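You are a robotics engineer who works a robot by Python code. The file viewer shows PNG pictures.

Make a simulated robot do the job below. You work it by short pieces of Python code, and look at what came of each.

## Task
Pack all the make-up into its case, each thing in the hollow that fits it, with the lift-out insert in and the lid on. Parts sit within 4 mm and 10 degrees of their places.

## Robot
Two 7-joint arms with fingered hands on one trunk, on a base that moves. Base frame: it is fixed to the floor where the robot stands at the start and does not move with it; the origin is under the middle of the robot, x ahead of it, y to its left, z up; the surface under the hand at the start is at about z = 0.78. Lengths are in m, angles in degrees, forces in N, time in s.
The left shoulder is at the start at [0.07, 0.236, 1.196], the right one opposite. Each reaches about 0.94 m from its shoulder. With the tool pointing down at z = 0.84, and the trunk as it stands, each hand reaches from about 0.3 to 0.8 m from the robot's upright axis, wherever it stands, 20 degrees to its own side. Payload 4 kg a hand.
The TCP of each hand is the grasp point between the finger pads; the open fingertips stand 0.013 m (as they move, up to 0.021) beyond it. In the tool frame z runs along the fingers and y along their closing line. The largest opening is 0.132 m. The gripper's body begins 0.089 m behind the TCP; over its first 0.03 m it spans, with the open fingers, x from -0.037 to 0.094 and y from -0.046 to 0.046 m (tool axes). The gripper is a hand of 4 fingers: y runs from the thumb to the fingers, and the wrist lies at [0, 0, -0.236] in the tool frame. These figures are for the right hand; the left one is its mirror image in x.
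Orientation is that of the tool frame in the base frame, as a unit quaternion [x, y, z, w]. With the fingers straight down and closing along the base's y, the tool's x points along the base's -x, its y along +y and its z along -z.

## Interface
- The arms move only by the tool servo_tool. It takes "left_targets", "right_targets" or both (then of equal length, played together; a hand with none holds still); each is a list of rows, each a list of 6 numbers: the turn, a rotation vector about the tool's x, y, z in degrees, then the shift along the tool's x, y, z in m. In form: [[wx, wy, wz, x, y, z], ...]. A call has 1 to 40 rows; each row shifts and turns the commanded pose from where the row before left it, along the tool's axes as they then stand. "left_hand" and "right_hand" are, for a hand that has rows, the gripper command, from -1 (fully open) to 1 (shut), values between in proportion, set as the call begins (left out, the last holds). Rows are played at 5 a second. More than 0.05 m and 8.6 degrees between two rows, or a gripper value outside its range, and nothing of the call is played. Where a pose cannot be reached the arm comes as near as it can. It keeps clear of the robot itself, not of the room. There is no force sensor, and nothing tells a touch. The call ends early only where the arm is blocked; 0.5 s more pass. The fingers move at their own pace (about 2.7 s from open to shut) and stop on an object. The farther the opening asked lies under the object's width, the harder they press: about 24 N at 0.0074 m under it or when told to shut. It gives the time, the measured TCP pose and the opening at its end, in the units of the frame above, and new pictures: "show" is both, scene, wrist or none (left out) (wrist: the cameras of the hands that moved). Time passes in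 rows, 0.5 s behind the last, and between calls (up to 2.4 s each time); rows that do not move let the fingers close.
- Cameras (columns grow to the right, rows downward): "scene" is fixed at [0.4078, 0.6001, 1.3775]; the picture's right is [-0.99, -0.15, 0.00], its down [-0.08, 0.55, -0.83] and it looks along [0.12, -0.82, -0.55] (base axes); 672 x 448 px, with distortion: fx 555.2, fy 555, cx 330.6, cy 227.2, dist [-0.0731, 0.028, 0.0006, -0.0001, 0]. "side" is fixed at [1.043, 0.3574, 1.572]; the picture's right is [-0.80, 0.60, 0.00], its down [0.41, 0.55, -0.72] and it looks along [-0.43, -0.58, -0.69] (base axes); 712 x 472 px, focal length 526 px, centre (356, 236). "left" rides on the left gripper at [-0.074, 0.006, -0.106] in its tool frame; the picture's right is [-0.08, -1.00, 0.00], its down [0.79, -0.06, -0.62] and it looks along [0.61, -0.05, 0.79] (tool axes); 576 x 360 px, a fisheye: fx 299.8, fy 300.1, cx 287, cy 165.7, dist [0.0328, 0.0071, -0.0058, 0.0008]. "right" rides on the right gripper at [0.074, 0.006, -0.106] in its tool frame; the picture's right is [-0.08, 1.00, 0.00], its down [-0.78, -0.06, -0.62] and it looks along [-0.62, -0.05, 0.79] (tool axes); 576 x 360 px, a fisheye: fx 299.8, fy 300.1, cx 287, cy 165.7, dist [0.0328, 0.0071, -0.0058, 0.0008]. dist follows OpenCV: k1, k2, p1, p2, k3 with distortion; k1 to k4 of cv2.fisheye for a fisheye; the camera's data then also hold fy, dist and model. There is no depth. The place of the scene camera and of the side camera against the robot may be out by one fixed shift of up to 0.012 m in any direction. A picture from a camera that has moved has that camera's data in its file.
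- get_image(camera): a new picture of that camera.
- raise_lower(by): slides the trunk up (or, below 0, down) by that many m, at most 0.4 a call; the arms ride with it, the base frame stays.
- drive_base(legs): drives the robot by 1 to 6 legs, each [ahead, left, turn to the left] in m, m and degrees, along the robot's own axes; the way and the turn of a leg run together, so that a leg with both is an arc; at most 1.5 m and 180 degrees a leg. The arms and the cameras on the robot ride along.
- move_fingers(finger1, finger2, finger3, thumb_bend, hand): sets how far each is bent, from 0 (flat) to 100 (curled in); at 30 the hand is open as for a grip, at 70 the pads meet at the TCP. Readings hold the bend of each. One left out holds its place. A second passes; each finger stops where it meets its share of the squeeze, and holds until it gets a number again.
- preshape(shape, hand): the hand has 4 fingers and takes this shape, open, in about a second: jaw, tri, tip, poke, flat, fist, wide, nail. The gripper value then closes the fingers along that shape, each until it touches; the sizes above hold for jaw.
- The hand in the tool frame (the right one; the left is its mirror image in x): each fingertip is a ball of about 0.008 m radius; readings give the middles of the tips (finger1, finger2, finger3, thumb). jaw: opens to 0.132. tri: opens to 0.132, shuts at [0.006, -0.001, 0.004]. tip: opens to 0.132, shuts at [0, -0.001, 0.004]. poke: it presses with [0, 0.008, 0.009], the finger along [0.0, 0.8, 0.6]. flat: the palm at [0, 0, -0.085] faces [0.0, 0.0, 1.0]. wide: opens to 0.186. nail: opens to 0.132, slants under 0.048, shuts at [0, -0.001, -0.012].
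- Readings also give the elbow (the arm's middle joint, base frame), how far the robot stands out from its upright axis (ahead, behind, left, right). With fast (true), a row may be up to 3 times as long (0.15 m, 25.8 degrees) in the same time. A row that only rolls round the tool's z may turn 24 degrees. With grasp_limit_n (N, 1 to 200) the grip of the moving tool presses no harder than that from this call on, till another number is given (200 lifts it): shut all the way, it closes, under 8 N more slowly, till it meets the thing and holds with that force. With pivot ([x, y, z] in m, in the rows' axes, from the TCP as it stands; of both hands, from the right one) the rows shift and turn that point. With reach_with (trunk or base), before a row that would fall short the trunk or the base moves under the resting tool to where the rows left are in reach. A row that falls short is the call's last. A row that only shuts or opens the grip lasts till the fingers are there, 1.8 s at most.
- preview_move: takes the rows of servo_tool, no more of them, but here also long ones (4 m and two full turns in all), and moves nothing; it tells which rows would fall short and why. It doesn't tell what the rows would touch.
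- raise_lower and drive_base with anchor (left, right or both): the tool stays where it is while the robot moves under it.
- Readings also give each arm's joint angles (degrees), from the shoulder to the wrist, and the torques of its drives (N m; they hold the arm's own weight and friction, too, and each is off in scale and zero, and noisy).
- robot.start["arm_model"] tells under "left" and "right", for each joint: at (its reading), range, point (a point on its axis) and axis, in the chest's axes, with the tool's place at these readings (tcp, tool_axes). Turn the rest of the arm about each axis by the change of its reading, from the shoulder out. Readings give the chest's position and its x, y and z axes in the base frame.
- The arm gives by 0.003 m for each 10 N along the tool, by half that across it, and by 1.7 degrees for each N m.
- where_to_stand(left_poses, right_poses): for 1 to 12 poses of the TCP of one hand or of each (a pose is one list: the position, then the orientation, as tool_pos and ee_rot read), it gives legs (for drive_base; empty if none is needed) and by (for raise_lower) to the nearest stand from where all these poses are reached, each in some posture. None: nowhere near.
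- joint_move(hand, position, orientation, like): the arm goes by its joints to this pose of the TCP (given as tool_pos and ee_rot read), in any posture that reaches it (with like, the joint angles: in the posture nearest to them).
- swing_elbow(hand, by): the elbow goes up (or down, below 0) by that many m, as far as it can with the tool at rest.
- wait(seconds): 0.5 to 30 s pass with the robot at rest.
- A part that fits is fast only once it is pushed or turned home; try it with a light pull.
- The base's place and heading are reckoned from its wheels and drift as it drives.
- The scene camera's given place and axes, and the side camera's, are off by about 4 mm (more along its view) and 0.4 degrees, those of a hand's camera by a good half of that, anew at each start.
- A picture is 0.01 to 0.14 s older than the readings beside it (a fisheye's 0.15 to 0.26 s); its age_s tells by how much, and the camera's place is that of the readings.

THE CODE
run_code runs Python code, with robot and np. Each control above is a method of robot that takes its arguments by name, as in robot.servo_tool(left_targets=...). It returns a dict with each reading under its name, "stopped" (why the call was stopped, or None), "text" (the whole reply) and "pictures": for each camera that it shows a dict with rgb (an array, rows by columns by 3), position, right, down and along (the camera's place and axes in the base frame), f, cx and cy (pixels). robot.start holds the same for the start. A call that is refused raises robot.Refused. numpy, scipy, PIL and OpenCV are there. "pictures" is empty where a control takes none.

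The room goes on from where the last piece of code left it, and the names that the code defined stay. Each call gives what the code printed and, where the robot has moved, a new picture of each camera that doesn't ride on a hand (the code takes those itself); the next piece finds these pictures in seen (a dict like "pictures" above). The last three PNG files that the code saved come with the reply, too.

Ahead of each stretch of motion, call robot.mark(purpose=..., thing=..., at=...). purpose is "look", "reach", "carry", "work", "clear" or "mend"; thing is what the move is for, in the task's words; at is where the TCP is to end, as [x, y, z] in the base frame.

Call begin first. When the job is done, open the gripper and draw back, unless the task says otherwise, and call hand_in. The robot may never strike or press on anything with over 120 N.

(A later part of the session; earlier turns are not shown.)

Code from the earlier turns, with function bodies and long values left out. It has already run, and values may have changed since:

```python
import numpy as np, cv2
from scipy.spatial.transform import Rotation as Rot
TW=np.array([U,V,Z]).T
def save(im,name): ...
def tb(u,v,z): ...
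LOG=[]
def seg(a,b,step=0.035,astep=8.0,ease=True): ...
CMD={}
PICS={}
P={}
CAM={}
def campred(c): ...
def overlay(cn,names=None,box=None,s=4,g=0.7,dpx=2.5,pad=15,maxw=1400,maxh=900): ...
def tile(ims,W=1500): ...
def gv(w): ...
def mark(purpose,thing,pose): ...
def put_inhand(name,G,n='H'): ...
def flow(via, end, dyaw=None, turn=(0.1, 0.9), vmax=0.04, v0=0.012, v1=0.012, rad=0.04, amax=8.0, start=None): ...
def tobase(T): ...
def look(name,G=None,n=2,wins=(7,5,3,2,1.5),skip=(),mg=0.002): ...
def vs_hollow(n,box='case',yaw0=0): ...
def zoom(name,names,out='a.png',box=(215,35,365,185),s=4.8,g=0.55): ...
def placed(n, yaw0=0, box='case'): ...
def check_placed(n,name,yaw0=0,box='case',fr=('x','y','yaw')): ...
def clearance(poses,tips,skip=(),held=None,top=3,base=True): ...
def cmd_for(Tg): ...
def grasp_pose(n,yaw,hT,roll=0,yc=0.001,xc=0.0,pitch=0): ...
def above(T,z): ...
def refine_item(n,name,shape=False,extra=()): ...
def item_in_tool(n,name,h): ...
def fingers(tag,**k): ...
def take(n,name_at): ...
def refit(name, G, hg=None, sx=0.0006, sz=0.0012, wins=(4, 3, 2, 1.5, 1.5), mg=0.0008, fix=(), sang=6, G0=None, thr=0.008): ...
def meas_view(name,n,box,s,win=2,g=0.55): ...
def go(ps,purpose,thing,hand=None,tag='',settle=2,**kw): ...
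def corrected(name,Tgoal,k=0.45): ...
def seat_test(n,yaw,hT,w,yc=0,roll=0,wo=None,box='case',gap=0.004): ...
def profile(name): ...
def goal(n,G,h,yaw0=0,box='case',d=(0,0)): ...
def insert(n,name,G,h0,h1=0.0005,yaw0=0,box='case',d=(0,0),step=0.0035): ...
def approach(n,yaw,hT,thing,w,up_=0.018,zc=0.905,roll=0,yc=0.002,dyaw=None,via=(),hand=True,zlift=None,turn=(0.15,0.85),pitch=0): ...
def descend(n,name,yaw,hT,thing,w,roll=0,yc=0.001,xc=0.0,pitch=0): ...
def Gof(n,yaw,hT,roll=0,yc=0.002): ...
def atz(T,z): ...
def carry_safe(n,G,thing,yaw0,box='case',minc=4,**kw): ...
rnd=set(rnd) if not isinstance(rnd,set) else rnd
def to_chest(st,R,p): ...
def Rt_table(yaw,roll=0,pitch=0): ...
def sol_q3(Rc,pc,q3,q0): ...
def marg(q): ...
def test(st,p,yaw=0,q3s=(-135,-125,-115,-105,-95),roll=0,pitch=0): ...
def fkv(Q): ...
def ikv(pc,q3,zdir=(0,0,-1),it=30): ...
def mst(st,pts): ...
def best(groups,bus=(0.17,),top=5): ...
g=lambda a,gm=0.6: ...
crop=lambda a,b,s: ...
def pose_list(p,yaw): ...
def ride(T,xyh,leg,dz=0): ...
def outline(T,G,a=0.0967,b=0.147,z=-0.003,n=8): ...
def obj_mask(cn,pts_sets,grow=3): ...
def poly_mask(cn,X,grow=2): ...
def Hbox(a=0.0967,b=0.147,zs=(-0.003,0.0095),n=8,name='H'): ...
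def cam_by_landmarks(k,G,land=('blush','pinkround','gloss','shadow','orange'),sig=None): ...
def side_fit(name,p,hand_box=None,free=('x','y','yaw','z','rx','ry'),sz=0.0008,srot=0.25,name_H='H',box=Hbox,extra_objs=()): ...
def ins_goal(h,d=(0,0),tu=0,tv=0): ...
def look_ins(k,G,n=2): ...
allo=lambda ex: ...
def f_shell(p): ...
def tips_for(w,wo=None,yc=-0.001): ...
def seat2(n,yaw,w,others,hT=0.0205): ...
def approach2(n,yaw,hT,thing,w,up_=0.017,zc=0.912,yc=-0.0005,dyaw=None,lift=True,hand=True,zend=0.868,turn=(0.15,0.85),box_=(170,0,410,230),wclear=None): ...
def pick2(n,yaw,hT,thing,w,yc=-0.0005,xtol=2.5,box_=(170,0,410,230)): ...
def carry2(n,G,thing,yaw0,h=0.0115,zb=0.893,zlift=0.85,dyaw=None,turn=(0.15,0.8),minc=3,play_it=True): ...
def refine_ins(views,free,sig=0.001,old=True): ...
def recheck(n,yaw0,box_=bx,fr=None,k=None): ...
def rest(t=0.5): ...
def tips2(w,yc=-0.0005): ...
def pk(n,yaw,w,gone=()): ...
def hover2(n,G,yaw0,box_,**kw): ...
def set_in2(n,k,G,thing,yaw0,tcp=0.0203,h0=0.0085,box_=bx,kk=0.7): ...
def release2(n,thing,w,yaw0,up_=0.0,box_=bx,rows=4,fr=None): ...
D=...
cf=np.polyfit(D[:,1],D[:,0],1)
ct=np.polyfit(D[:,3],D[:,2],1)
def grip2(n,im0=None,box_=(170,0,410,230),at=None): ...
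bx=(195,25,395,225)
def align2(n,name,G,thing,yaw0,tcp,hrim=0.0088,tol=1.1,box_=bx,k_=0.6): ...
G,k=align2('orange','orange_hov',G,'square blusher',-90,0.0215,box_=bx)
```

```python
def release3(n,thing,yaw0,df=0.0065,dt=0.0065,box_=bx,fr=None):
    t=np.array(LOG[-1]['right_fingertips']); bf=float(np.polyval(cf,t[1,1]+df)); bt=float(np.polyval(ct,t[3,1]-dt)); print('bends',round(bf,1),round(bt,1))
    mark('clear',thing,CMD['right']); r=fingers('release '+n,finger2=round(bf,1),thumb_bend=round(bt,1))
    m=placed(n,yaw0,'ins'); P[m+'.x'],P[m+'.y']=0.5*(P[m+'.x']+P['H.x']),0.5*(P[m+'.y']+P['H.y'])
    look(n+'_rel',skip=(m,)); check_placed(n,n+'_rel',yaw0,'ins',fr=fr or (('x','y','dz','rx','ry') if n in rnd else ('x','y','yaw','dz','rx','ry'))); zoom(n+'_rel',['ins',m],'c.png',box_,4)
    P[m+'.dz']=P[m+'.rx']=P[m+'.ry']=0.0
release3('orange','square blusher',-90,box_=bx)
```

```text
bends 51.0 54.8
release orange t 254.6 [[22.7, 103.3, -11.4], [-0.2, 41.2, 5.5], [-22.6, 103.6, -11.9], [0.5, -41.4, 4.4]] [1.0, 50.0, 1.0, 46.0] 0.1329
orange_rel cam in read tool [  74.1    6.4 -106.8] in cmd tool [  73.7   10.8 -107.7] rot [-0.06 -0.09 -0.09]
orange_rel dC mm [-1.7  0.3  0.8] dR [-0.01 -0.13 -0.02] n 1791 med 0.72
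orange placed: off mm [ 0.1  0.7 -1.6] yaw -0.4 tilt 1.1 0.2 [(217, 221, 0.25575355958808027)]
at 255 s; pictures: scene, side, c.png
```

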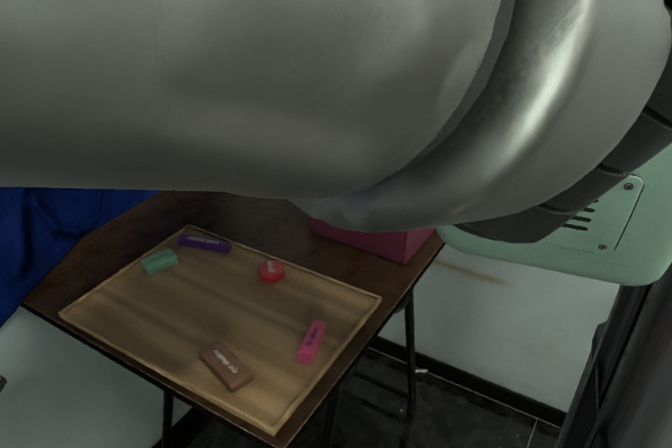

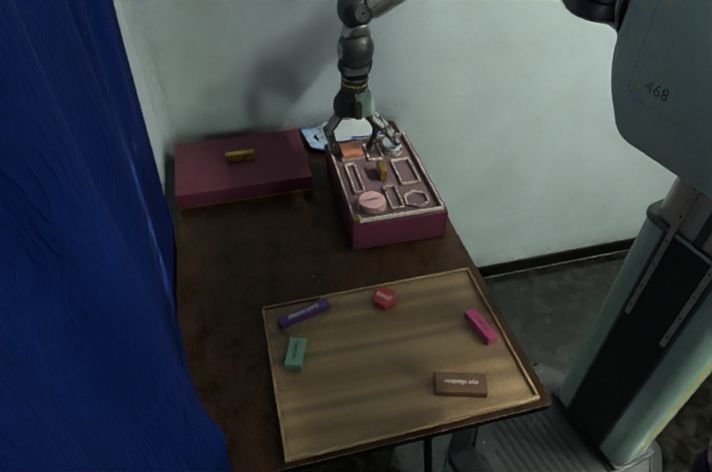

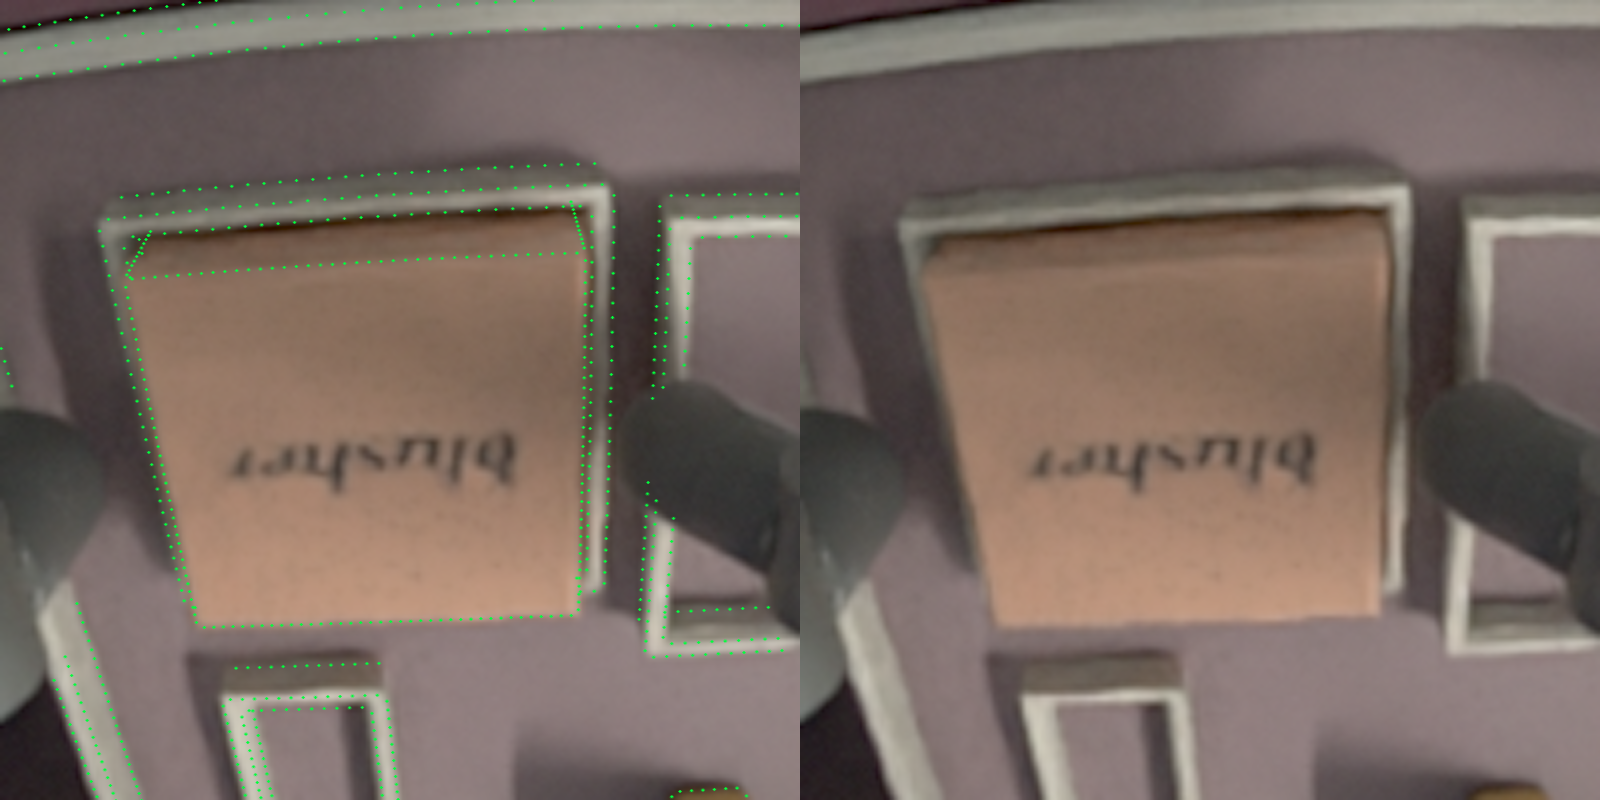

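```python
PICS['orange_rel']['contact']=True
r=rest(); print(r['right_bend'],np.round((np.array(r['right_tool_pos'])-CMD['right'][1])@TW*1000,1),r['right_joint torques'],LOG[-3]['right_joint torques'])
```

```text
[[22.7, 103.3, -11.4], [-0.3, 40.4, 4.5], [-22.6, 103.6, -11.9], [-0.4, -41.7, 5.6]]
[1.0, 51.0, 1.0, 46.0] [-4.6  0.6  1.2] [7.07, -3.92, 10.35, 0.94, 1.24, -0.38, 0.03] [6.85, -3.36, 10.47, 0.9, 1.24, -0.52, 0.01]
at 255 s; pictures: scene, side
```

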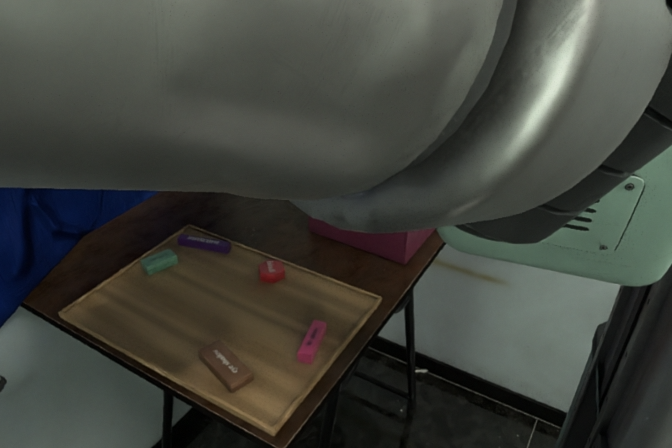

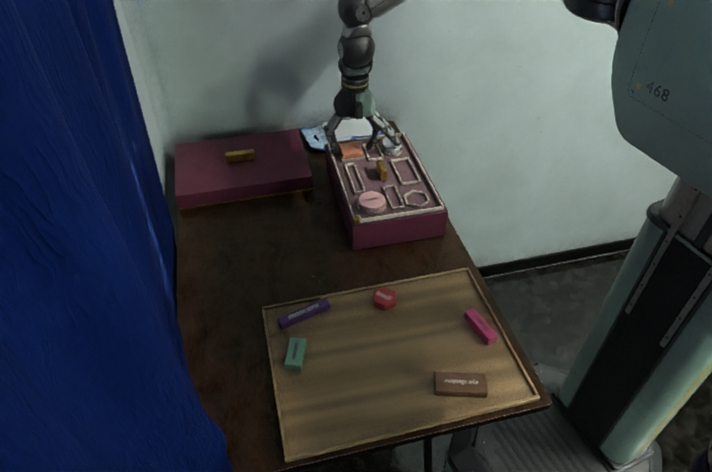

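```python
def approach3(n,yaw,hT,thing,w,pre=(),up_=0.017,zc=0.910,yc=0.0025,dyaw=None,hand=True,zend=0.868,turn=(0.2,0.85),box_=(160,0,420,240),wclear=None):
    Tg=grasp_pose(n,yaw,hT+up_,0,yc); T=cmd_for(Tg); T0=pre[-1] if pre else CMD['right']
    p0=T0[1]@TW; p1=T[1]@TW; vx=min(max((0.0-p0[1])/(p1[1]-p0[1]),0.05),0.9); pm=p0+(p1-p0)*vx
    via=[above(T0,zc),tb(pm[0],pm[1],zc-0.004),above(T,zend)]
    ps=flow(via,T,turn=turn,dyaw=dyaw,v1=0.008,start=T0)
    cl=clearance(ps[2:],tips_for(wclear or w),top=4)
    print(len(ps),'clear',cl,'| at grasp',clearance([tobase(grasp_pose(n,yaw,hT,0,yc))],tips_for(w),skip=(n,)))
    if cl and cl[0][1]<2: raise RuntimeError('too close')
    r=go(list(pre)+ps,'reach',thing,hand=gv(w) if hand else None,tag='pre '+n)
    print(np.round(np.array(r['right_fingertips'])*1000,1).tolist())
    look(n+'_pre',skip=(n,)); refine_item(n,n+'_pre',True); item_in_tool(n,n+'_pre',hT-0.005)
    save(np.hstack([overlay(n+'_pre',[n],box_,3.5,g=0.7),meas_view(n+'_pre',n,box_,3.5)]),'a.png')
    return r
T1=(CMD['right'][0],CMD['right'][1]+tb(-0.004,0,0))
approach3('shadow',163.2,0.019,'eye shadow',0.054,pre=[T1,T1,T1])
```

```text
21 clear [('shadow::f2', 7.1, 18), ('ins:handle:f2', 13.2, 2), ('tray::f4', 15.3, 18), ('pinkround_p::f4', 24.8, 4)] | at grasp [('tray::f4', 3.2, 0), ('gloss::f3', 15.3, 0)]
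pre shadow t=261.1 read-cmd mm [-2.1 -0.7  0.9] deg [ 0.08  0.22 -0.08] open 0.0536 q [82.3, 7.7, -117.4, 100.9, -63.3, -13.2, -60.0] chest z 1.324
{"right joints allow a turn about the tool's z of": [240.0, -130.0]}
[[22.7, 103.3, -11.4], [-0.5, 35.2, 5.5], [-22.6, 103.6, -11.9], [0.3, -36.0, 4.0]]
shadow_pre cam in read tool [  73.6    5.3 -105.8] in cmd tool [  71.4    6.6 -107. ] rot [ 0.01  0.23 -0.11]
shadow_pre dC mm [-1.3  0.8  2.3] dR [ 0.37 -0.28  1.33] n 317 med 0.54
shadow {'x': 551.1, 'y': 321.1, 'yaw': -16.7, 'a': 85.2, 'b': 35.7, 'h': 16.9}
(233, 289, 0.28495288391336643)
shadow in tool mm [-0.4  5.  22.1] tool yaw 164.4 tool z [ 0.006  0.009 -1.   ]
at 261 s; pictures: scene, side, a.png
```

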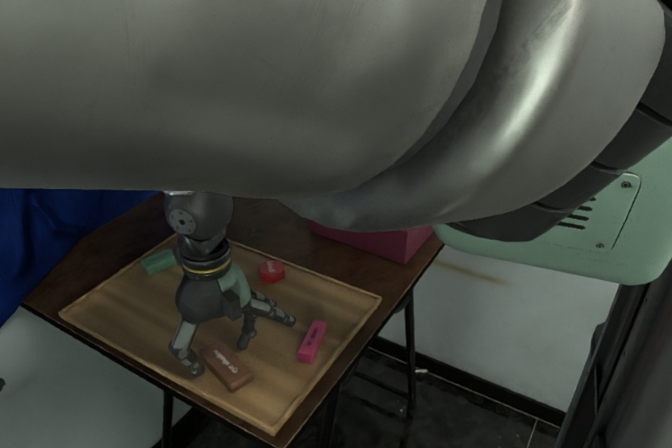

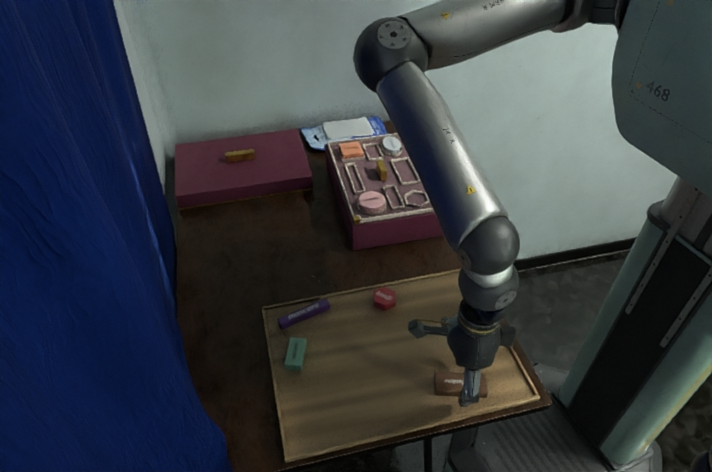

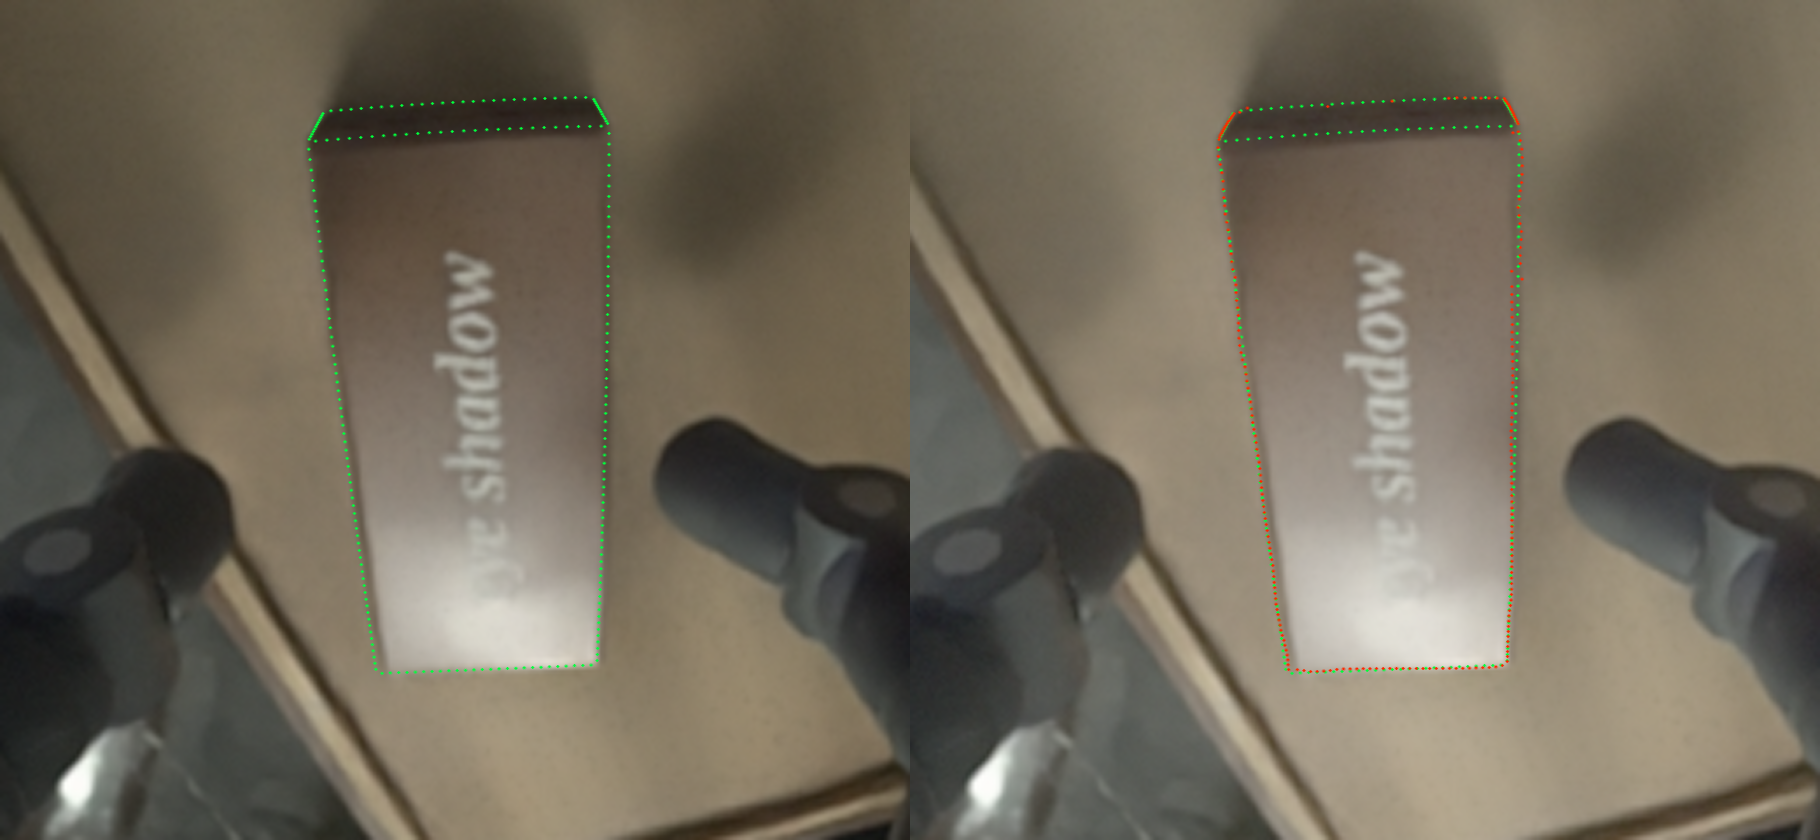

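```python
_look=look
def look(name,G=None,n=2,wins=(7,5,3,2,1.5),skip=(),mg=0.002):
    _look(name,G,n,wins,skip,mg); c=CAM[name]; Rp,Cp=campred(c)
    w=np.degrees(Rot.from_matrix(c['R']@Rp.T).as_rotvec())
    if np.abs(w).max()>0.7 and c['C']@[0,1,0]>0.02:
        c['R'],c['C']=Rp,Cp+np.array([-0.0015,0.001,0.0013]); print('camera taken from the readings')
        if G is not None: put_inhand(name,G)
c=CAM['shadow_pre']; Rp,Cp=campred(c); c['R'],c['C']=Rp,Cp+np.array([-0.0015,0.001,0.0013])
P['shadow.y']+=0.0015; P['shadow.yaw']-=1.3
refine_item('shadow','shadow_pre',True); item_in_tool('shadow','shadow_pre',0.014)
print(clearance([tobase(grasp_pose('shadow',P['shadow.yaw']+180,0.019,0,0.0025))],tips_for(0.05),skip=('shadow',)))
G,G0=pick2('shadow',P['shadow.yaw']+180,0.019,'eye shadow',0.05,yc=0.002,box_=(160,0,420,240),xtol=3.5)
```

```text
shadow {'x': 551.0, 'y': 321.9, 'yaw': -16.7, 'a': 84.8, 'b': 34.5, 'h': 16.7}
(211, 286, 0.3858582431648451)
shadow in tool mm [-0.3  5.1 21.3] tool yaw 163.0 tool z [ 0.002  0.003 -1.   ]
[('tray::f4', 5.3, 0), ('gloss::f3', 15.6, 0)]
clear [('shadow::f2', 2.5, 1), ('tray::f4', 3.7, 3), ('gloss::f3', 17.0, 3)]
at shadow t=262.5 read-cmd mm [-4.3 -0.3  1.3] deg [0.26 0.2  0.1 ] open 0.0503 q [80.6, 7.5, -118.5, 99.5, -61.9, -14.3, -61.3] chest z 1.324
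{"right joints allow a turn about the tool's z of": [240.0, -120.0]}
shadow_at cam in read tool [  74.8    5.5 -106.9] in cmd tool [  70.3    7.7 -108.4] rot [0.24 0.22 0.01]
shadow_at dC mm [ 0.6 -1.3  0.8] dR [0.6  0.25 0.15] n 410 med 0.3
shadow {'x': 551.1, 'y': 322.2, 'yaw': -17.6, 'a': 84.9, 'b': 35.1, 'h': 15.8}
(225, 314, 0.4343923421801804)
shadow in tool mm [-1.8  1.9  5.5] tool yaw 163.3 tool z [-0.003  0.016 -1.   ]
pinch t 263.7 [[22.9, 100.8, -10.7], [0.3, 26.3, 5.1], [-23.0, 101.3, -10.9], [-0.2, -24.2, 3.4]] [2.0, 59.0, 2.0, 63.0] 0.1126
shadow_grip cam in read tool [  74.9    5.5 -106.9] in cmd tool [  70.4    7.5 -108.9] rot [0.25 0.23 0.01]
shadow_grip dC mm [ 0.8 -1.5  0.9] dR [0.6  0.29 0.16] n 394 med 0.16
in hand: bottom [ 0.2  1.9 18.4] grip [0.1 2.1 3.9] up [-0.3  0.7] yaw 1.3 fit [(249, 283, 0.35)] sd z 0.3
at 264 s; pictures: scene, side, a.png
```

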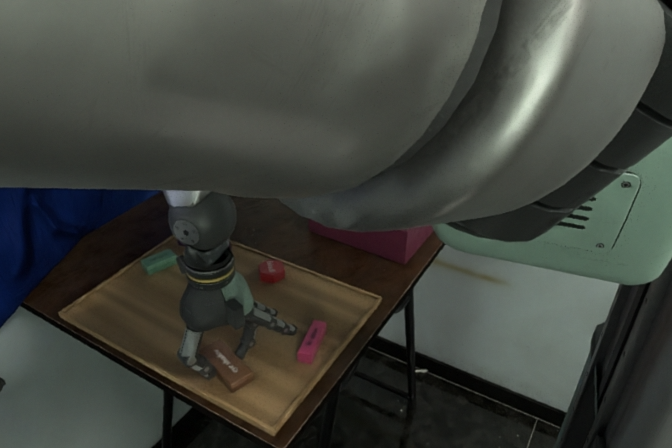

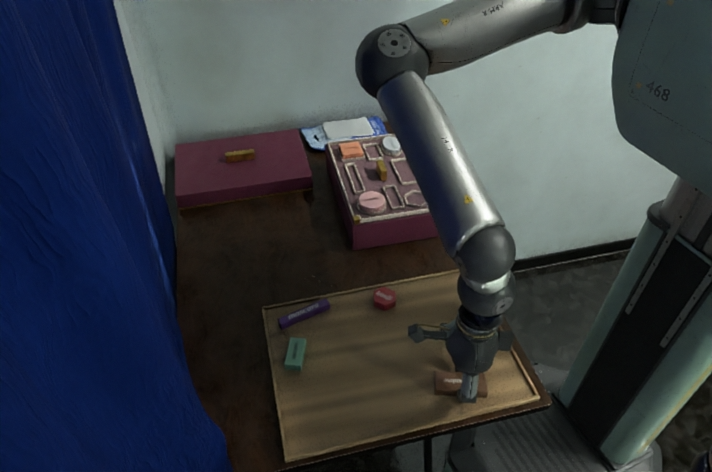

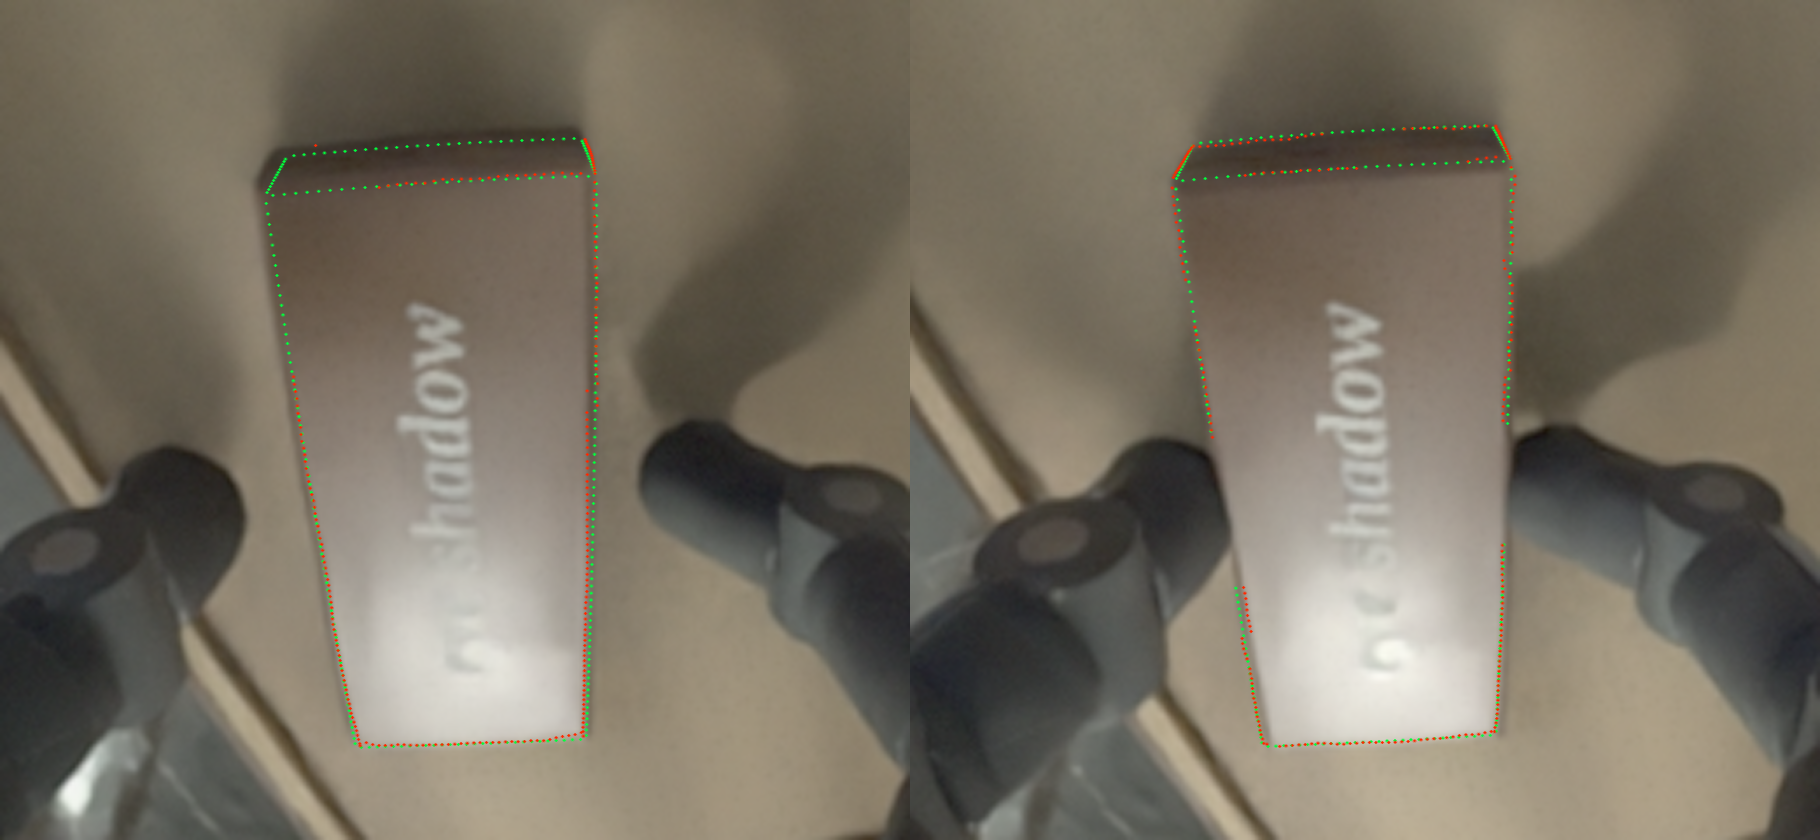

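```python
P['shadow.a'],P['shadow.b'],P['shadow.h']=0.0849,0.0359,0.0168
G=refit('shadow_grip',(G[0],G[1]+[0,0,0.0008]),sx=0.0012,sz=0.0008,sang=2,wins=(3,2,1.5,1.5))
save(meas_view('shadow_grip','H',(190,10,390,230),4),'b.png')
for k in ('shadow_at','shadow_grip','shadow_pre'): PICS[k]['contact']=True
print(P['H.yaw'])
carry2('shadow',G,'eye shadow',90,zb=0.892,h=0.0118)
bx=(195,5,395,235)
G,d=hover2('shadow',G,90,bx)
```

```text
in hand: bottom [-0.3  1.8 20.1] grip [-0.3  1.8  5.9] up [0.2 0.2] yaw 1.4 fit [(249, 286, 0.32)] sd z 0.3
-18.133976228535676
20 end yaw 90.4 [-0.2  0.2  0. ] clear [('ins:shadow:held', 4.1, 18), ('shell:wall:held', 14.8, 18), ('ins:handle:f4', 17.9, 16), ('ins:handle:held', 27.3, 13), ('oval_p::held', 31.4, 18)]
seated [('ins:shadow:f2', 0.7, 0), ('shell:wall:f2', 10.9, 0), ('oval_p::f4', 62.5, 0), ('orange_p::f4', 79.0, 0), ('pinkround_p::f4', 83.6, 0)]
hover shadow t=268.8 read-cmd mm [-0.5 -2.9  1.9] deg [ 0.26 -0.14 -0.13] open 0.1128 q [86.5, 108.2, -115.6, 125.4, -64.9, -15.5, -66.0] chest z 1.3252
{"right joints allow a turn about the tool's z of": [240.0, -100.0]}
shadow_hov cam in read tool [  71.8    7.4 -104.2] in cmd tool [  75.1    8.3 -105.9] rot [ 0.27 -0.12 -0.21]
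shadow_hov dC mm [-3.3 -0.6  1.4] dR [-0.06 -0.   -0.18] n 1989 med 0.48
in hand: bottom [-0.4  2.7 20.7] grip [-0.2  2.9  5.6] up [0.6 0.5] yaw 0.6 fit [(249, 279, 0.36)] sd z 0.3
shadow vs hollow mm [-3.  -1.1 11.2] yaw 0.6 tilt 0.6 -0.7
at 269 s; pictures: scene, side, b.png, a.png
```

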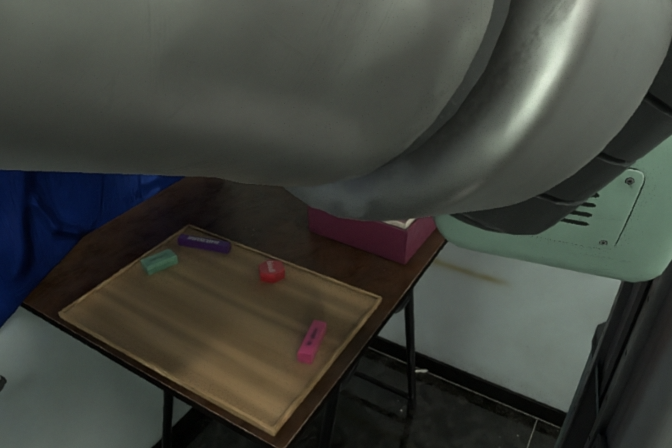

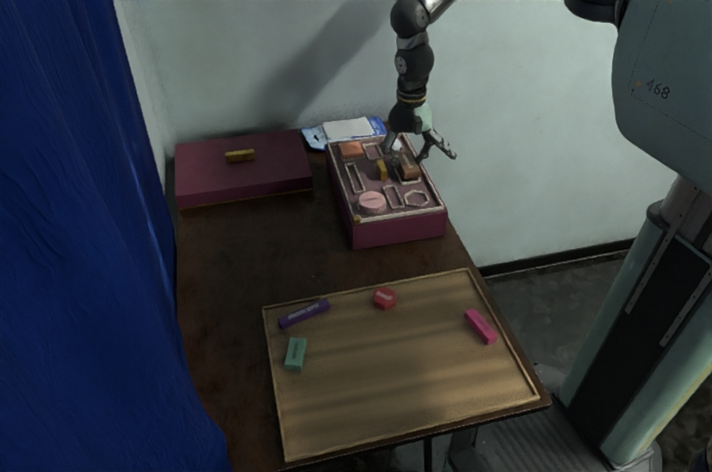

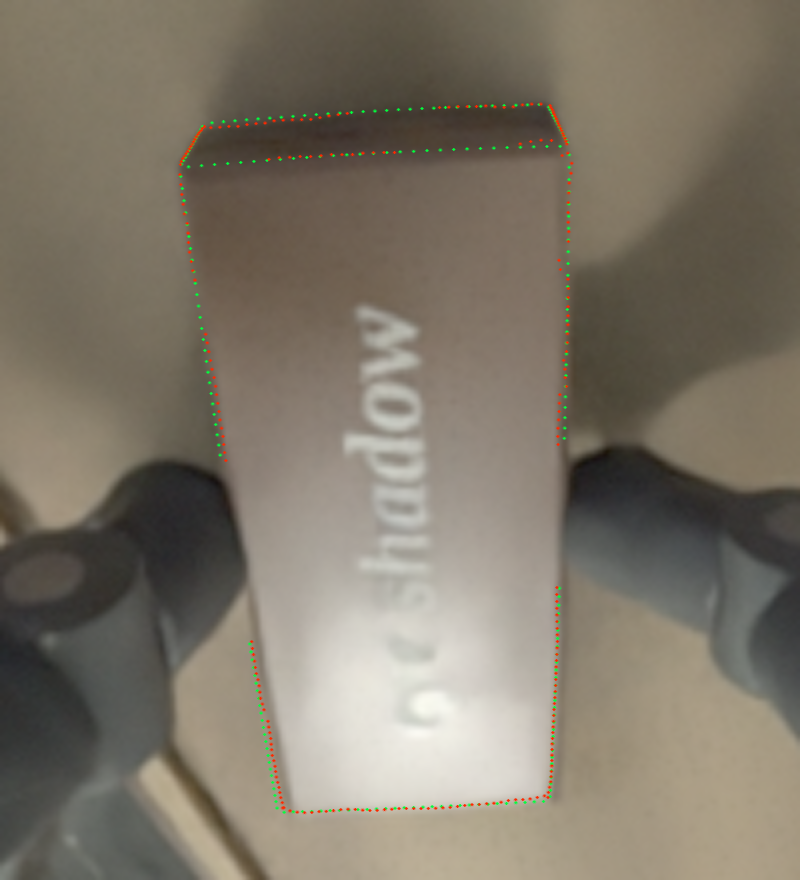

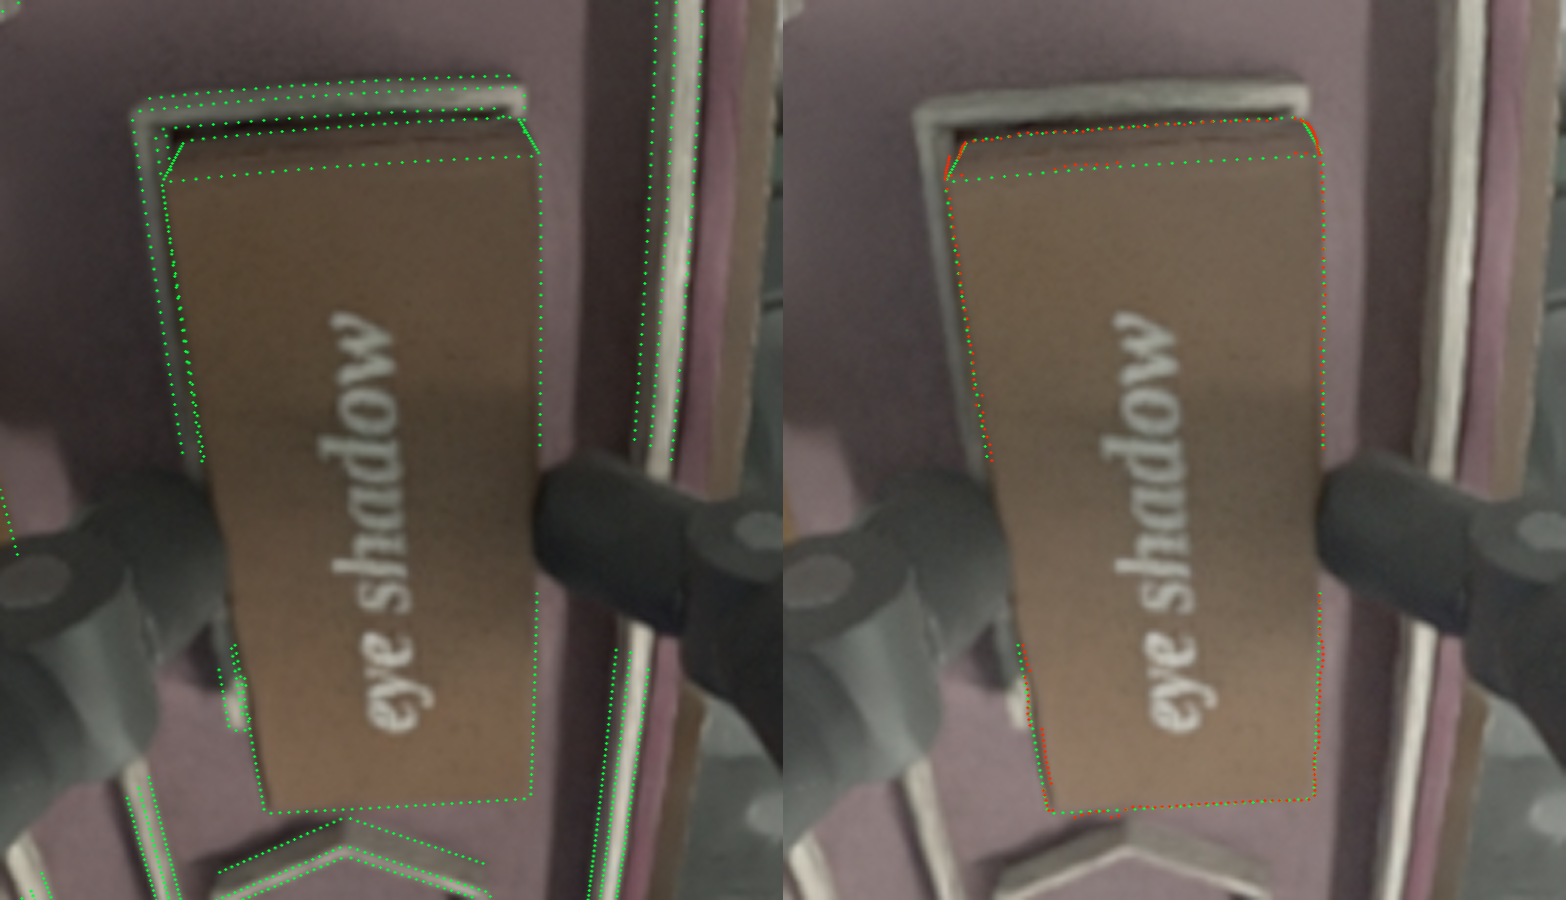

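```python
G,k=align2('shadow','shadow_hov',G,'eye shadow',90,0.0208,box_=bx,k_=0.75,hrim=0.009,tol=1.0)
```

```text
rim shadow t=269.7 read-cmd mm [-1.5 -0.3  0.7] deg [ 0.01 -0.21 -0.06] open 0.1128 q [86.3, 106.6, -115.7, 124.7, -65.5, -15.4, -63.9] chest z 1.3252
{"right joints allow a turn about the tool's z of": [230.0, -110.0]}
shadow_rim cam in read tool [  74.9    7.3 -108. ] in cmd tool [  75.6    8.8 -108.4] rot [ 0.1  -0.31 -0.06]
shadow_rim dC mm [-2.8  0.7  0.4] dR [-0.09  0.03 -0.21] n 2089 med 0.57
in hand: bottom [-0.7  2.9 21.3] grip [-0.4  2.9  5.6] up [ 0.9 -0.1] yaw 0.2 fit [(228, 280, 0.46)] sd z 0.3
shadow vs hollow mm [-0.6  1.5  8.7] yaw 0.1 tilt 0.5 0.7
NOT SET IN
at 270 s; pictures: scene, side, a.png
```

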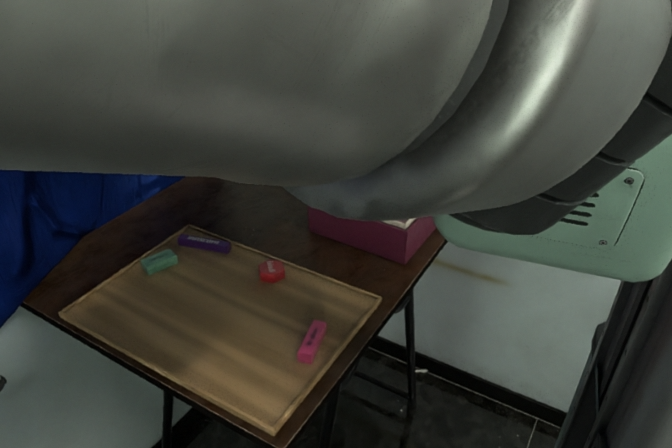

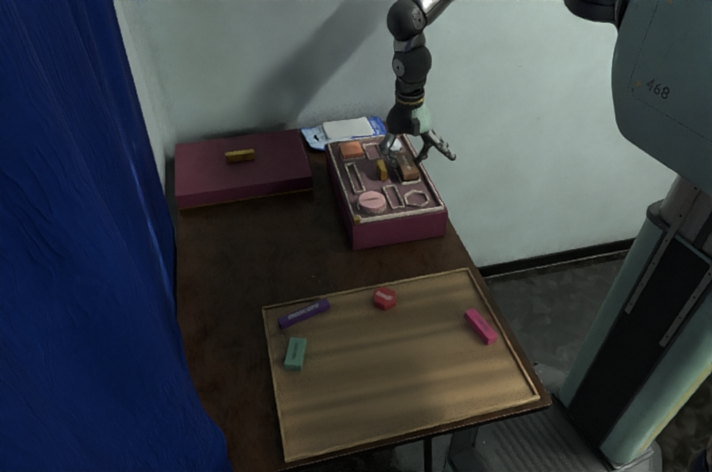

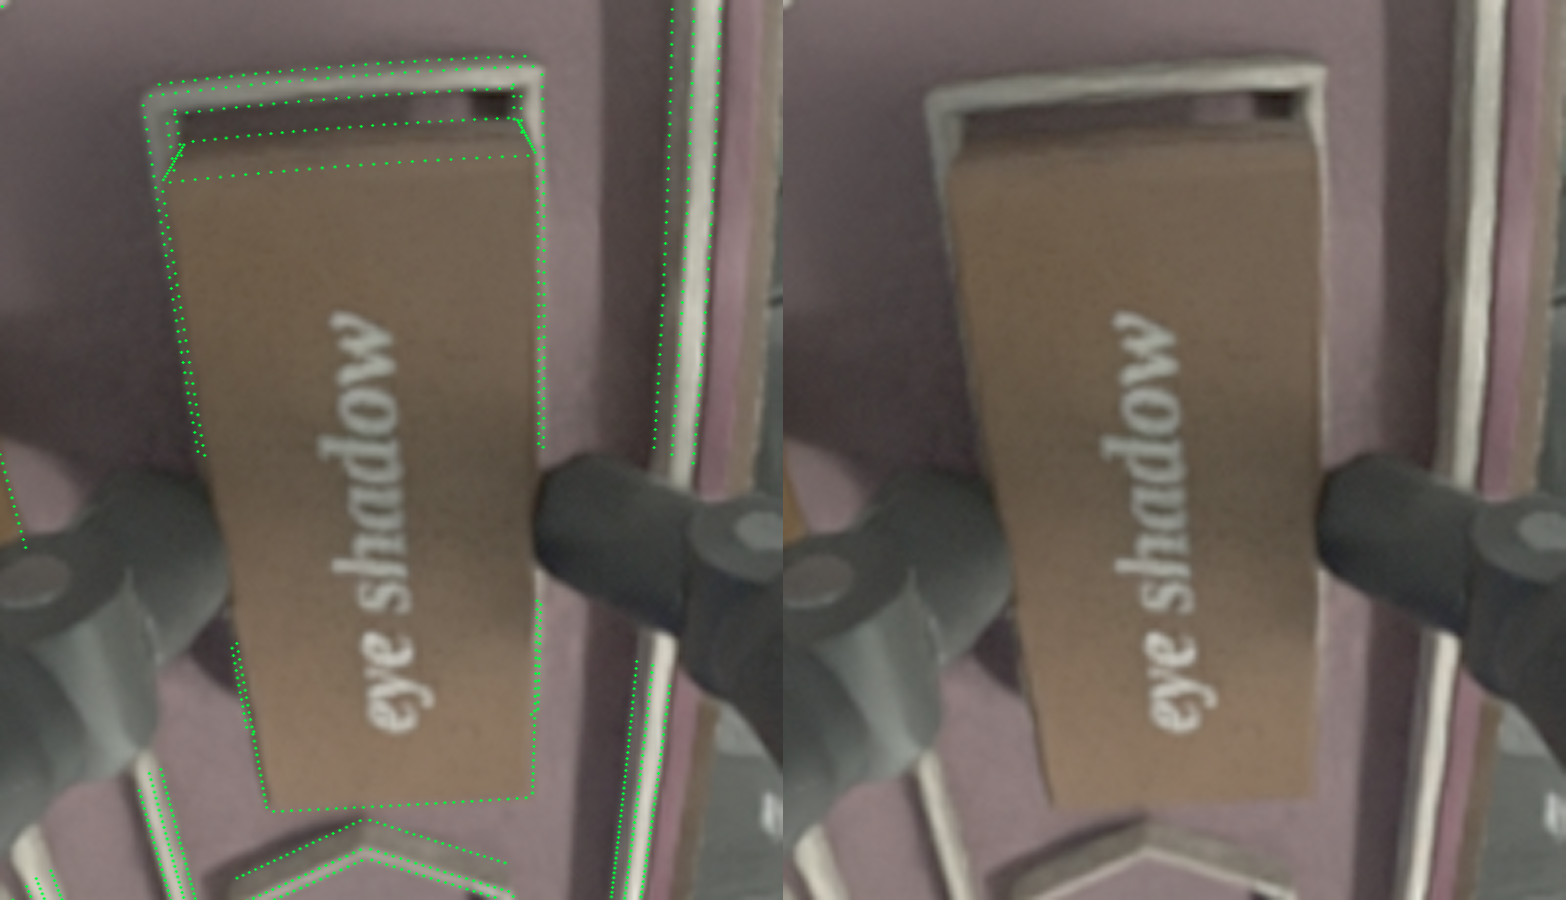

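```python
P['shadow.a'],P['shadow.b']=0.0845,0.0354
G=refit(k,(G[0],np.array([0.0,0.0029,0.0196])),sx=0.001,sz=0.0004,sang=1.0,wins=(2.5,2,1.5,1.5)); d=vs_hollow('shadow','ins',90)
save(meas_view(k,'H',bx,4),'a.png')
if abs(d[0])<1.5 and abs(d[1])<1.6: G=set_in2('shadow',k,G,'eye shadow',90,0.0208,h0=0.0082,box_=bx,kk=0.65)
```

```text
in hand: bottom [ 0.   3.2 20.2] grip [0.1 3.  5.6] up [ 0.2 -0.6] yaw 0.1 fit [(226, 279, 0.51)] sd z 0.2
shadow vs hollow mm [-0.9  0.8  9.9] yaw 0.2 tilt -0.2 1.2
in shadow t=271.2 read-cmd mm [-1.4 -1.5  0. ] deg [ 0.16 -0.37  0.01] open 0.1128 q [85.5, 107.1, -117.6, 124.3, -61.5, -16.6, -65.5] chest z 1.3252
{"right joints allow a turn about the tool's z of": [240.0, -100.0]}
shadow_in cam in read tool [  71.4    7.3 -106.3] in cmd tool [  73.6    9.  -105.8] rot [ 0.16 -0.27 -0.06]
shadow_in dC mm [-3.2  0.4  1. ] dR [-0.1  -0.05 -0.24] n 2183 med 0.46
aim h 0.6; if unmoved in the hand: shadow vs hollow mm [-0.9  0.6  0.1] yaw -0.2 tilt 0.1 -0.3
in hand: bottom [ 1.3  3.3 19.9] grip [1.2 3.1 4.8] up [-0.2 -0.6] yaw 0.0 fit [(248, 279, 0.17)] sd z 0.2
shadow vs hollow mm [-1.1 -0.7  0.3] yaw -0.2 tilt -0.2 -0.3
at 271 s; pictures: scene, side, a.png, b.png
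```

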